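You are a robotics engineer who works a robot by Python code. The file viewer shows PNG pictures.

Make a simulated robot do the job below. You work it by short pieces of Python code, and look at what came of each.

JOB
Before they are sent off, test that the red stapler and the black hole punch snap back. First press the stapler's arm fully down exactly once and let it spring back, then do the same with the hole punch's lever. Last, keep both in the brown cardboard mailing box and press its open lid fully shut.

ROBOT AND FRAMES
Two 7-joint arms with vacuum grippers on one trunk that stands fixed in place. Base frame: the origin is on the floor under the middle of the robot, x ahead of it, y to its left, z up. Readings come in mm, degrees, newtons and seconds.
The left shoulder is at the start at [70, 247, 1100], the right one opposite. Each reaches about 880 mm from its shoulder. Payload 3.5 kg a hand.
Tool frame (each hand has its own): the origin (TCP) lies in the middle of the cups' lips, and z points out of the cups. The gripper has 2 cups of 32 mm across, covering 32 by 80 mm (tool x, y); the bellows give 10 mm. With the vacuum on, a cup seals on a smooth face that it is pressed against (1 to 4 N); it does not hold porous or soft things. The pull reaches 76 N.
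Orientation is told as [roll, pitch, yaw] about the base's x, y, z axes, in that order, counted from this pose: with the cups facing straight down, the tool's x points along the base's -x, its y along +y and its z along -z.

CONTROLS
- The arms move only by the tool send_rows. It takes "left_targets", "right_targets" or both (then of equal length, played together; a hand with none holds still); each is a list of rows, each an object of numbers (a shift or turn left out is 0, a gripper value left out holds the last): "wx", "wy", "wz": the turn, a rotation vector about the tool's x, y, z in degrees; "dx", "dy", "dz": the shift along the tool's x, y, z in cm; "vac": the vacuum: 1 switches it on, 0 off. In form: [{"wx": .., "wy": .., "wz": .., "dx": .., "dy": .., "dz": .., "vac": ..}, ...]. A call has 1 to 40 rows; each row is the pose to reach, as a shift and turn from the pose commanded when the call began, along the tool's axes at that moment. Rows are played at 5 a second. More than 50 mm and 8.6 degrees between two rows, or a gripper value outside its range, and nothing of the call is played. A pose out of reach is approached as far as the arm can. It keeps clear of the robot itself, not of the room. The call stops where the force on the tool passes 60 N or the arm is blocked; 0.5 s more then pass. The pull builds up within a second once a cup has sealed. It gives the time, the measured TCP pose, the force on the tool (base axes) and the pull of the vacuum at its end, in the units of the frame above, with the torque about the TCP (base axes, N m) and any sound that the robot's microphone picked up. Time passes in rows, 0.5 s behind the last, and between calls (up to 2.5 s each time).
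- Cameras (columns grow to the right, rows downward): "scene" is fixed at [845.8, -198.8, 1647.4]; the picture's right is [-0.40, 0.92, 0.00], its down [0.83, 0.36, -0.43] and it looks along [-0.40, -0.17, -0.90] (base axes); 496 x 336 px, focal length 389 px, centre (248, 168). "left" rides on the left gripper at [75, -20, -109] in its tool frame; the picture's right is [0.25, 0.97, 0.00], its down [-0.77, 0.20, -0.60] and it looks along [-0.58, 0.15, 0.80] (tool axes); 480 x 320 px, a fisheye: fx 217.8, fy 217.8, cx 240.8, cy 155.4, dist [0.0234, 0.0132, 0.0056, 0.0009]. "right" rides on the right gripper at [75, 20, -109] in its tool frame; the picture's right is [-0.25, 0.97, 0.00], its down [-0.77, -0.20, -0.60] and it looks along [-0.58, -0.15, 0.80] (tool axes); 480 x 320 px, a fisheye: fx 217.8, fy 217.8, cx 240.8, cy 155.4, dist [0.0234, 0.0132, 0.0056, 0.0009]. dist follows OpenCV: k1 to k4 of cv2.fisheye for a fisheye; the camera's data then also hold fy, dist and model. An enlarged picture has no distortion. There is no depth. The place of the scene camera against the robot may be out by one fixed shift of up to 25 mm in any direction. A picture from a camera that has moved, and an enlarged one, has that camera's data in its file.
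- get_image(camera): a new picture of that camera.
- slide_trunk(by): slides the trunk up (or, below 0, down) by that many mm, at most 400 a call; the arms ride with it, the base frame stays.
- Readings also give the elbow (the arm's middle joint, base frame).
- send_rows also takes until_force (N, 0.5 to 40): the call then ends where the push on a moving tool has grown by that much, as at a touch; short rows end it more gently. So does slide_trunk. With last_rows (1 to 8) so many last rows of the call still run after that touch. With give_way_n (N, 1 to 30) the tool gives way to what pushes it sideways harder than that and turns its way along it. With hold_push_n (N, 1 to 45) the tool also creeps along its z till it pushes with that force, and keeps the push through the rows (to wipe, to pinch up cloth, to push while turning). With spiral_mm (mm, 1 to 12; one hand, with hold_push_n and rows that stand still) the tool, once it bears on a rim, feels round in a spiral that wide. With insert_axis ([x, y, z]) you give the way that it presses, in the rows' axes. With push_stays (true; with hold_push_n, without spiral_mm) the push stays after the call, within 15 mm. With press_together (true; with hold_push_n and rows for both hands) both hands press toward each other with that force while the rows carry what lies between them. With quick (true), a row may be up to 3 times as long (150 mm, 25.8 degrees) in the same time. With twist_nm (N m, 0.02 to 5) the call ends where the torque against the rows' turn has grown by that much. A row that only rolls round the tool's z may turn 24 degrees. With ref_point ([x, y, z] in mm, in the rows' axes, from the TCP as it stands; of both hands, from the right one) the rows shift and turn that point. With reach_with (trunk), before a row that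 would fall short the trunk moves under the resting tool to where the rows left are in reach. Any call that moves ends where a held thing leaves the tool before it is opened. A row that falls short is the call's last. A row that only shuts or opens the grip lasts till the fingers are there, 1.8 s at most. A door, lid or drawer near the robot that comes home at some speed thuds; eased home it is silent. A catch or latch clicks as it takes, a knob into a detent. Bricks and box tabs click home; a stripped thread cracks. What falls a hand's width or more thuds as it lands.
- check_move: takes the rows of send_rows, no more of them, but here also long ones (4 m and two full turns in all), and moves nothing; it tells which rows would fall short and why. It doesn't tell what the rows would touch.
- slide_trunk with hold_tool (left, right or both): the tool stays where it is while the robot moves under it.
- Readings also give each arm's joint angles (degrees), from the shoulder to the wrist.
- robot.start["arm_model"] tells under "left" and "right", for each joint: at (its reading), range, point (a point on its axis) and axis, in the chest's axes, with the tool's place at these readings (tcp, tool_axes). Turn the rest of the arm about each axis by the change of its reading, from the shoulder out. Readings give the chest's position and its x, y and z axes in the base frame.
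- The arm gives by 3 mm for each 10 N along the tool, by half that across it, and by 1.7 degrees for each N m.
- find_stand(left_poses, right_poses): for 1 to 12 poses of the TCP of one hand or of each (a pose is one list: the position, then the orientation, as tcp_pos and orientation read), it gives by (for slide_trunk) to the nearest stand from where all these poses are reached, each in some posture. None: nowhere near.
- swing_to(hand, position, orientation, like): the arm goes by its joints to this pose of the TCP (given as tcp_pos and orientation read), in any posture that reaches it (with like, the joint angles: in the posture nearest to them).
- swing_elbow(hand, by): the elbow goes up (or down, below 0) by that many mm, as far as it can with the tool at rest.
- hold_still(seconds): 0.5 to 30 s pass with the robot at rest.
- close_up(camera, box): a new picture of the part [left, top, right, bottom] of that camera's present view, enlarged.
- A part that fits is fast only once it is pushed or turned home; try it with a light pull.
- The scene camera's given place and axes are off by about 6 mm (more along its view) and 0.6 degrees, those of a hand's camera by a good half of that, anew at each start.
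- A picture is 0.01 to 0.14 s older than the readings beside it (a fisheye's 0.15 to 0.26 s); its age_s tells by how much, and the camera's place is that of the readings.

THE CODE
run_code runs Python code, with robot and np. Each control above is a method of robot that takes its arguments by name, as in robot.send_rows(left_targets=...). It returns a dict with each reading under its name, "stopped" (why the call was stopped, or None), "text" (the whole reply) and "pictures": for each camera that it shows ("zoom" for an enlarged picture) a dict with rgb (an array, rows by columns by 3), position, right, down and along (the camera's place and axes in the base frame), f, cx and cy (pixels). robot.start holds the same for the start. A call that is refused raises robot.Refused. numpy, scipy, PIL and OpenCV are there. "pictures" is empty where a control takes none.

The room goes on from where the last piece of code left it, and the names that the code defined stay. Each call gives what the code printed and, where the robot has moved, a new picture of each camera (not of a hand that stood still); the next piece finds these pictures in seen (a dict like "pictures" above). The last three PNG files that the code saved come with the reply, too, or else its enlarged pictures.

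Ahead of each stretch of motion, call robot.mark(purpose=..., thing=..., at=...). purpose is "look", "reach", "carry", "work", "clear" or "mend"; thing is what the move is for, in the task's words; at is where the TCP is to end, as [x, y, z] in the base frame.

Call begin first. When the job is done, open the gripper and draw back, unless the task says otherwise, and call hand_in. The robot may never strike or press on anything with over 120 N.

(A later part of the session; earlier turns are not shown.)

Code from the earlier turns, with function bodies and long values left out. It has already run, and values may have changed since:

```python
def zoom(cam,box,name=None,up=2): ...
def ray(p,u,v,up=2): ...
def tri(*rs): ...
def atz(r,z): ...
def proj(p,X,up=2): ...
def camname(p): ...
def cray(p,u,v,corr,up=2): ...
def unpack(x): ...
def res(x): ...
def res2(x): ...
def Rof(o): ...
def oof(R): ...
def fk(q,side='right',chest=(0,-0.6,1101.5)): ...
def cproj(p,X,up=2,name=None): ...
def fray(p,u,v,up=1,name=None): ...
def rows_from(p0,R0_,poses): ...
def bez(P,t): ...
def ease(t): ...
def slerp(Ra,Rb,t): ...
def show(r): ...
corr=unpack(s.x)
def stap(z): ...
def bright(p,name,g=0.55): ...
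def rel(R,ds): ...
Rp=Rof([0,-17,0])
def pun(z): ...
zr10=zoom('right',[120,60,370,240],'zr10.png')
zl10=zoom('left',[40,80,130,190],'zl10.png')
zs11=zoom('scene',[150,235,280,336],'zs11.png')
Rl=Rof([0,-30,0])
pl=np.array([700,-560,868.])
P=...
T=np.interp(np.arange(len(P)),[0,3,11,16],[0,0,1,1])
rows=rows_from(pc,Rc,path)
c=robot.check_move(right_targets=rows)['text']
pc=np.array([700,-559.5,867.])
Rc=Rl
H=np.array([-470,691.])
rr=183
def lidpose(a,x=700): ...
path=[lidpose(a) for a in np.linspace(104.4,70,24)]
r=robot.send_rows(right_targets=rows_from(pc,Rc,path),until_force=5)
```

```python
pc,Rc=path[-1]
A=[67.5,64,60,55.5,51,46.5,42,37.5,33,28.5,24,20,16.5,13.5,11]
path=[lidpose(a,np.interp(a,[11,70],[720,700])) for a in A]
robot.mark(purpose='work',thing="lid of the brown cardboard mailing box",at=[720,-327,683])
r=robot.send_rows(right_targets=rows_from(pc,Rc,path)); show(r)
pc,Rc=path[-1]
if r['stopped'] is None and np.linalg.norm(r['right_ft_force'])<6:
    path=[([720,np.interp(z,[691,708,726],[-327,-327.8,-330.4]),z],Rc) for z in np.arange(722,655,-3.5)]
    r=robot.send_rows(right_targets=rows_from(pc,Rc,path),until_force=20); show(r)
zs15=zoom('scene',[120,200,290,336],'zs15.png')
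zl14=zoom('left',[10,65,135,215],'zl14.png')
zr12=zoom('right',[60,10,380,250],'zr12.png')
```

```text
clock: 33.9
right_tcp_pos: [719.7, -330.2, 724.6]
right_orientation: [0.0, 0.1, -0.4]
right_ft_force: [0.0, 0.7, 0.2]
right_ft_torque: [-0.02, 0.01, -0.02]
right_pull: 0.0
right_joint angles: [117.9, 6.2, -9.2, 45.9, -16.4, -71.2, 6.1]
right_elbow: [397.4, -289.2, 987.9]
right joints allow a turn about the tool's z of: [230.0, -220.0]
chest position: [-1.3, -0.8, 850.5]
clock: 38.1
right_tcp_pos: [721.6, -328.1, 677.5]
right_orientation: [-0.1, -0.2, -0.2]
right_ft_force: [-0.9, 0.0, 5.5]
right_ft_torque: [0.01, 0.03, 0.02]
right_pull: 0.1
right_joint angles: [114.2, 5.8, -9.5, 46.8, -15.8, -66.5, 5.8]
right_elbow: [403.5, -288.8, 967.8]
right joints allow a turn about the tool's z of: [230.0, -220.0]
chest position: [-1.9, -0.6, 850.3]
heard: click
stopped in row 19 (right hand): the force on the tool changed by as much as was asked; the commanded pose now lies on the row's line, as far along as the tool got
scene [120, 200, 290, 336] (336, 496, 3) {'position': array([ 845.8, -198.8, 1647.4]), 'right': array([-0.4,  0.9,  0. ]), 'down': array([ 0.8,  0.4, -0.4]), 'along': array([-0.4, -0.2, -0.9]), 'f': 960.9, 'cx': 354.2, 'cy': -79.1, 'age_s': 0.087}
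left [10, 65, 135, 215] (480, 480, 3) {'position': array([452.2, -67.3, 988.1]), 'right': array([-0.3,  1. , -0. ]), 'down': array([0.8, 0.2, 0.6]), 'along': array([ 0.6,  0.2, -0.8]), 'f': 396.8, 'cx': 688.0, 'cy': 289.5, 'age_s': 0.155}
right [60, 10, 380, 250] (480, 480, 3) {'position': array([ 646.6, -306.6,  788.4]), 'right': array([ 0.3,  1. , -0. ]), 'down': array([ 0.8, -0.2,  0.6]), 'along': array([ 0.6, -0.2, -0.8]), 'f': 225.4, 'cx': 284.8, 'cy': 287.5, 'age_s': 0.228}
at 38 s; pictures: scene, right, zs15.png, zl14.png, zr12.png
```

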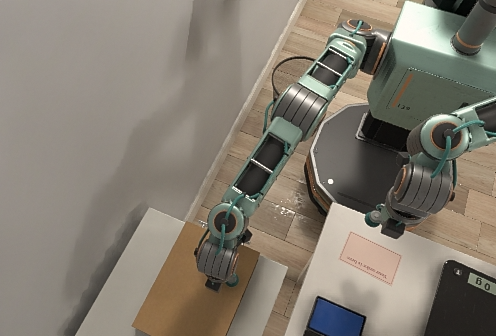

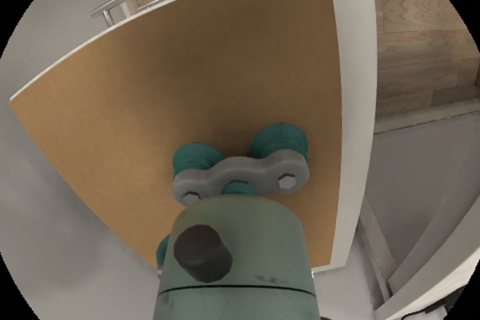

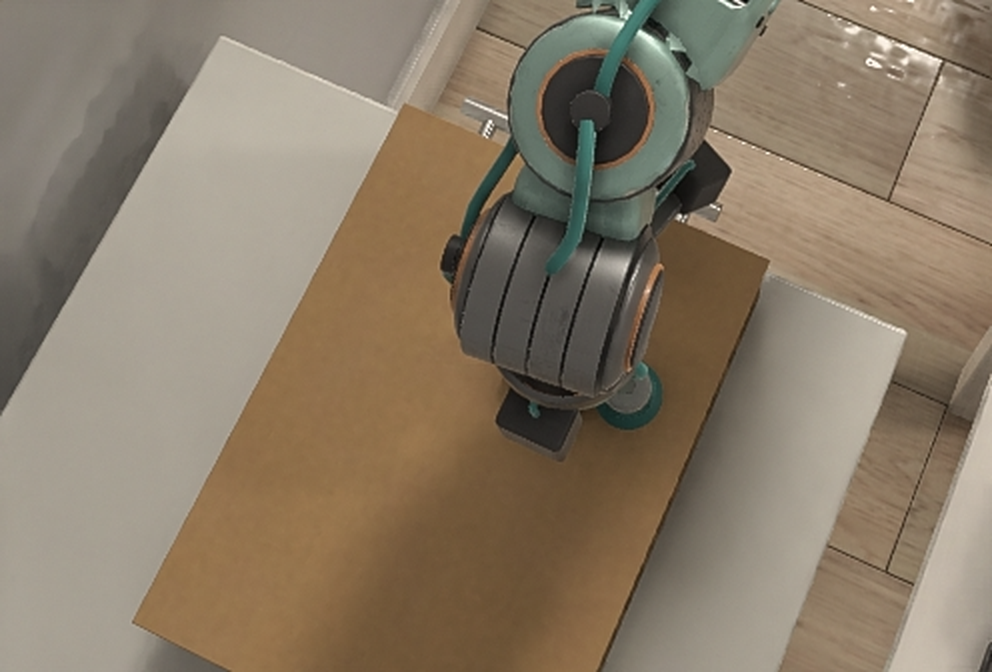

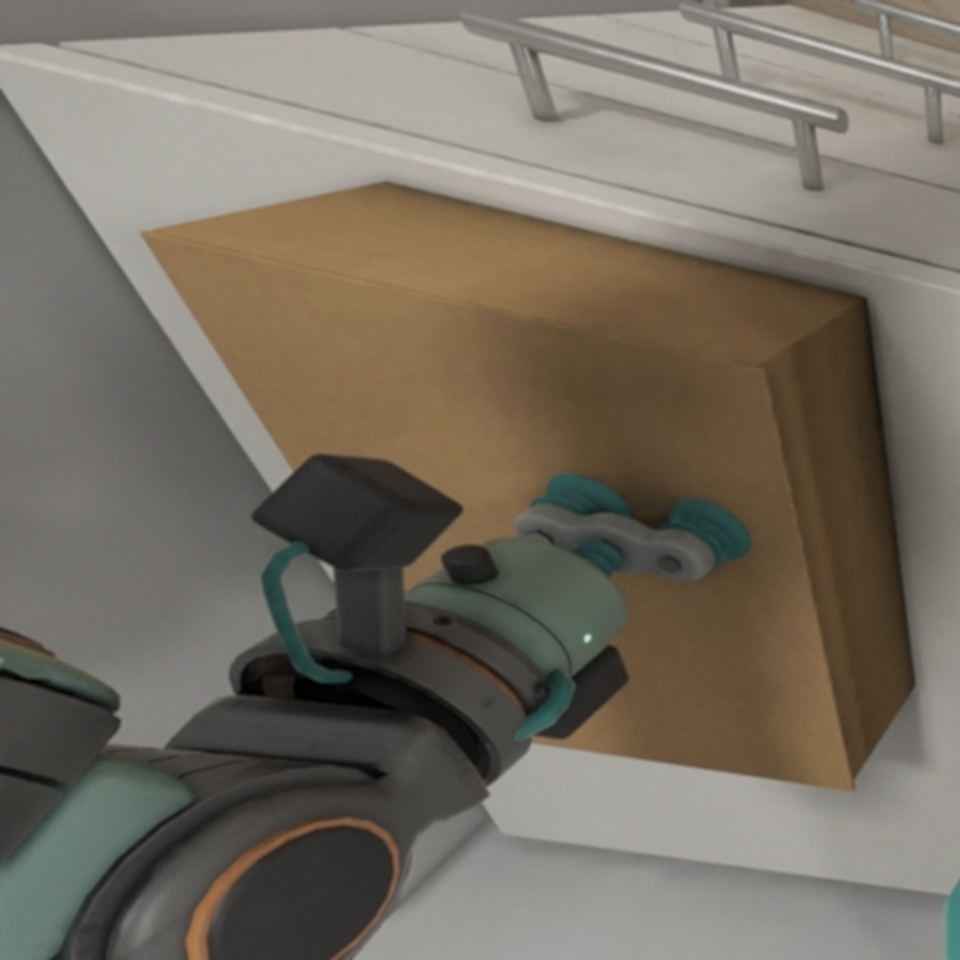

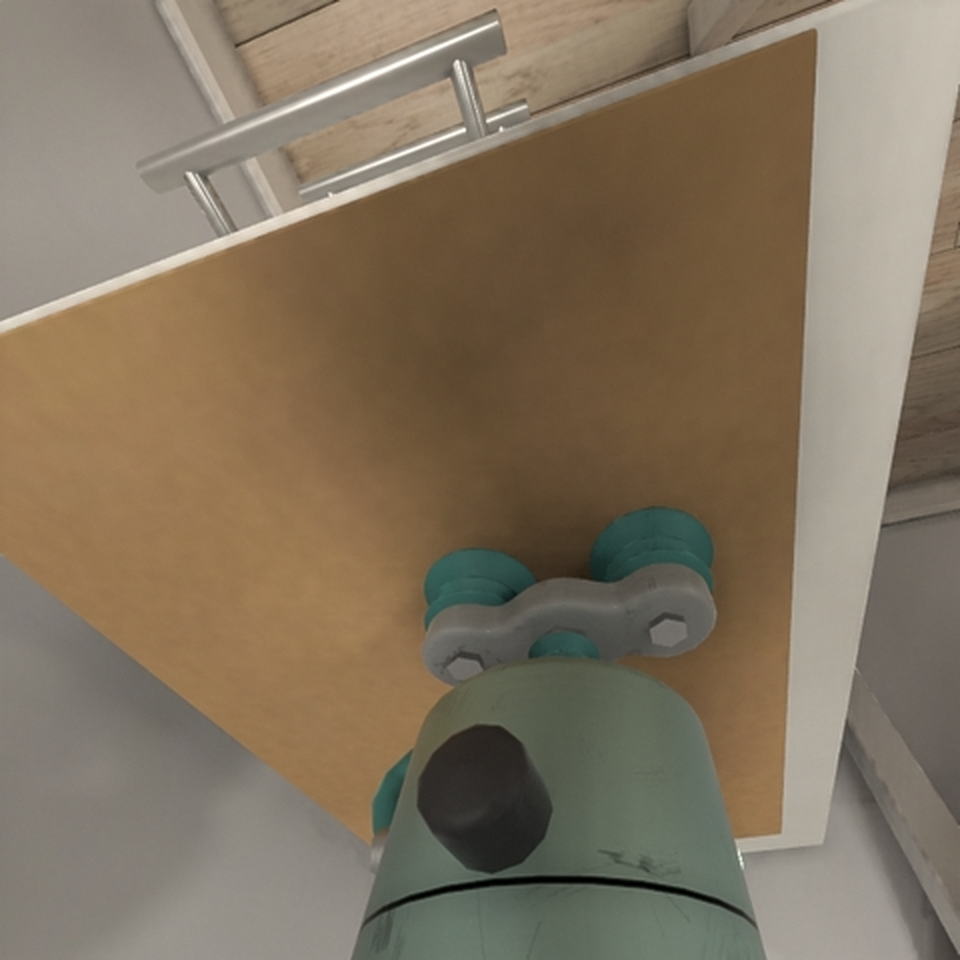

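```python
pc=np.array([720,-327,674.5]); Rc=Rof([0,0,0])
P=[[720,-327,683],[719,-327,699],[713,-327,723],[698,-327,751],[673,-327,777],[642,-327,797],[612,-327,810],[590,-327,817],[580,-327,820]]
robot.mark(purpose='clear',thing="brown cardboard mailing box",at=P[-1])
r=robot.send_rows(right_targets=rows_from(pc,Rc,[(p,Rc) for p in P])); show(r)
zl15=zoom('left',[10,65,135,215],'zl15.png')
zr13=zoom('right',[130,30,340,180],'zr13.png')
zl16=zoom('left',[85,75,130,125],'zl16.png')
```

```text
clock: 40.4
right_tcp_pos: [579.1, -326.9, 820.9]
right_orientation: [-0.1, -0.1, -0.2]
right_ft_force: [0.0, 0.3, -0.4]
right_ft_torque: [0.0, 0.01, 0.02]
right_pull: 0.0
right_joint angles: [148.6, -0.5, -17.5, 87.9, -19.3, -60.4, 2.5]
right_elbow: [282.6, -253.9, 1140.0]
right joints allow a turn about the tool's z of: [220.0, -210.0]
chest position: [-1.1, -0.8, 850.5]
left [10, 65, 135, 215] (480, 480, 3) {'position': array([453.7, -69.2, 987.9]), 'right': array([-0.3,  1. ,  0. ]), 'down': array([0.8, 0.2, 0.6]), 'along': array([ 0.6,  0.2, -0.8]), 'f': 396.8, 'cx': 688.0, 'cy': 289.5, 'age_s': 0.17}
right [130, 30, 340, 180] (480, 480, 3) {'position': array([ 503.6, -305.2,  929.7]), 'right': array([ 0.3,  1. , -0. ]), 'down': array([ 0.8, -0.2,  0.6]), 'along': array([ 0.6, -0.2, -0.8]), 'f': 410.9, 'cx': 255.3, 'cy': 359.1, 'age_s': 0.209}
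left [85, 75, 130, 125] (480, 480, 3) {'position': array([453.7, -69.2, 987.9]), 'right': array([-0.3,  1. ,  0. ]), 'down': array([0.8, 0.2, 0.6]), 'along': array([ 0.6,  0.2, -0.8]), 'f': 1424.0, 'cx': 1272.5, 'cy': 677.2, 'age_s': 0.17}
at 40 s; pictures: scene, right, zl15.png, zr13.png, zl16.png
```

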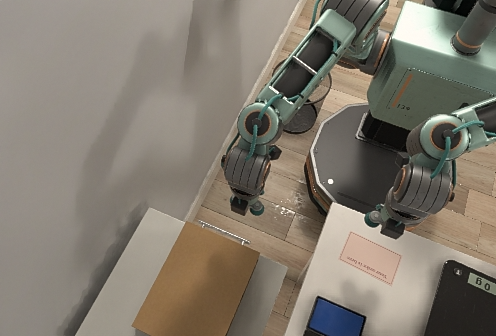

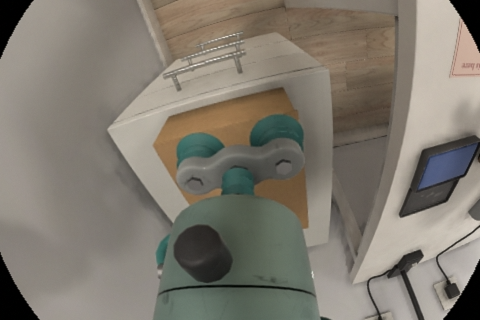

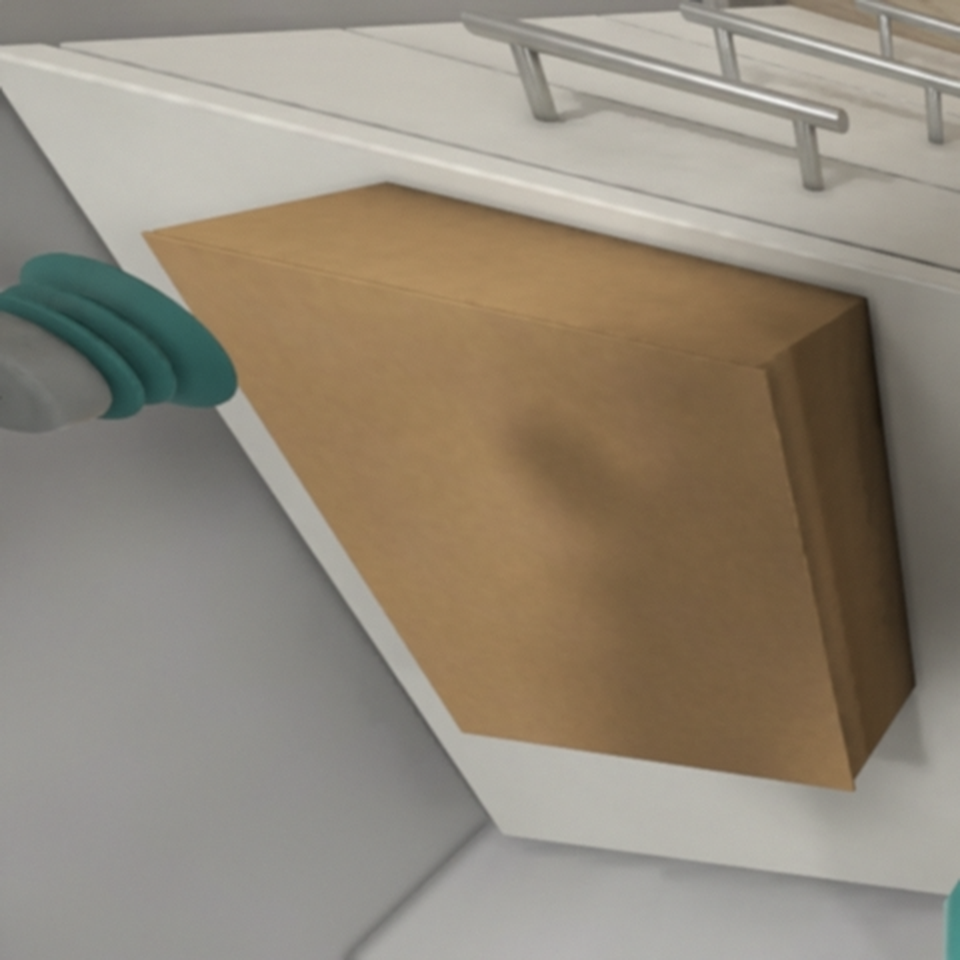

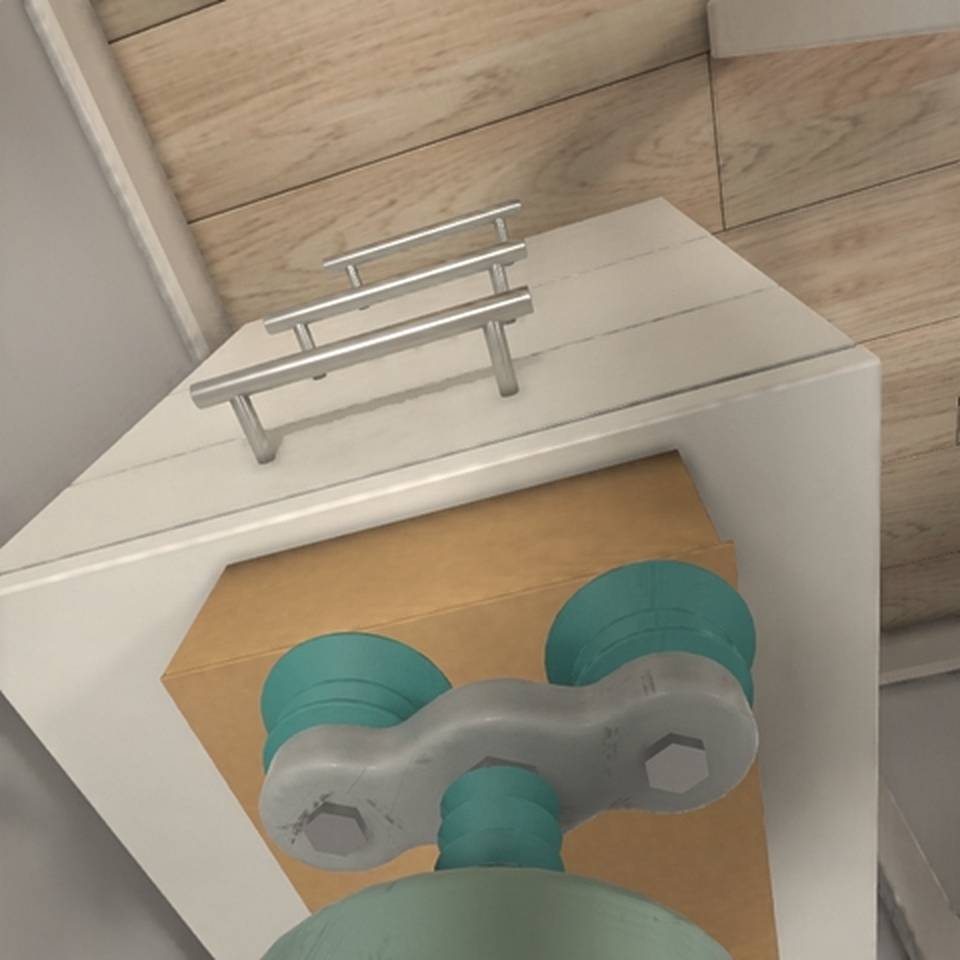

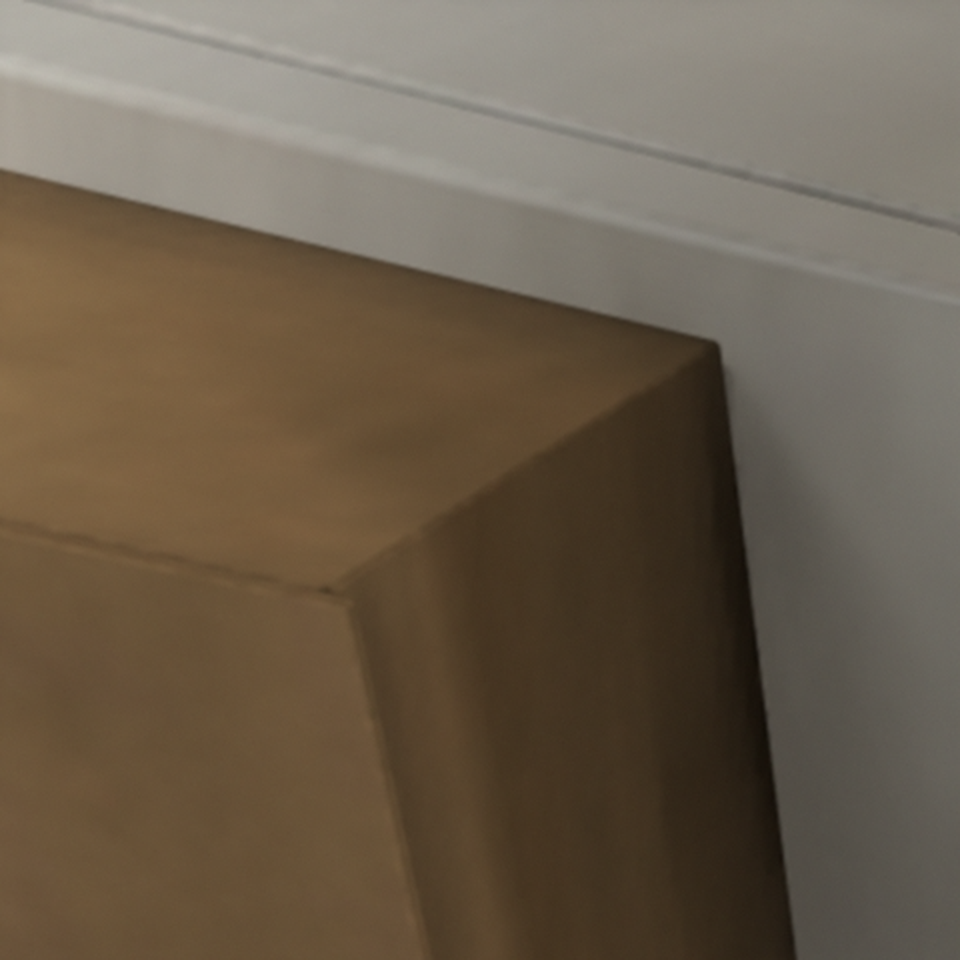

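Request:
hand_in()

```text
Handed in.
```

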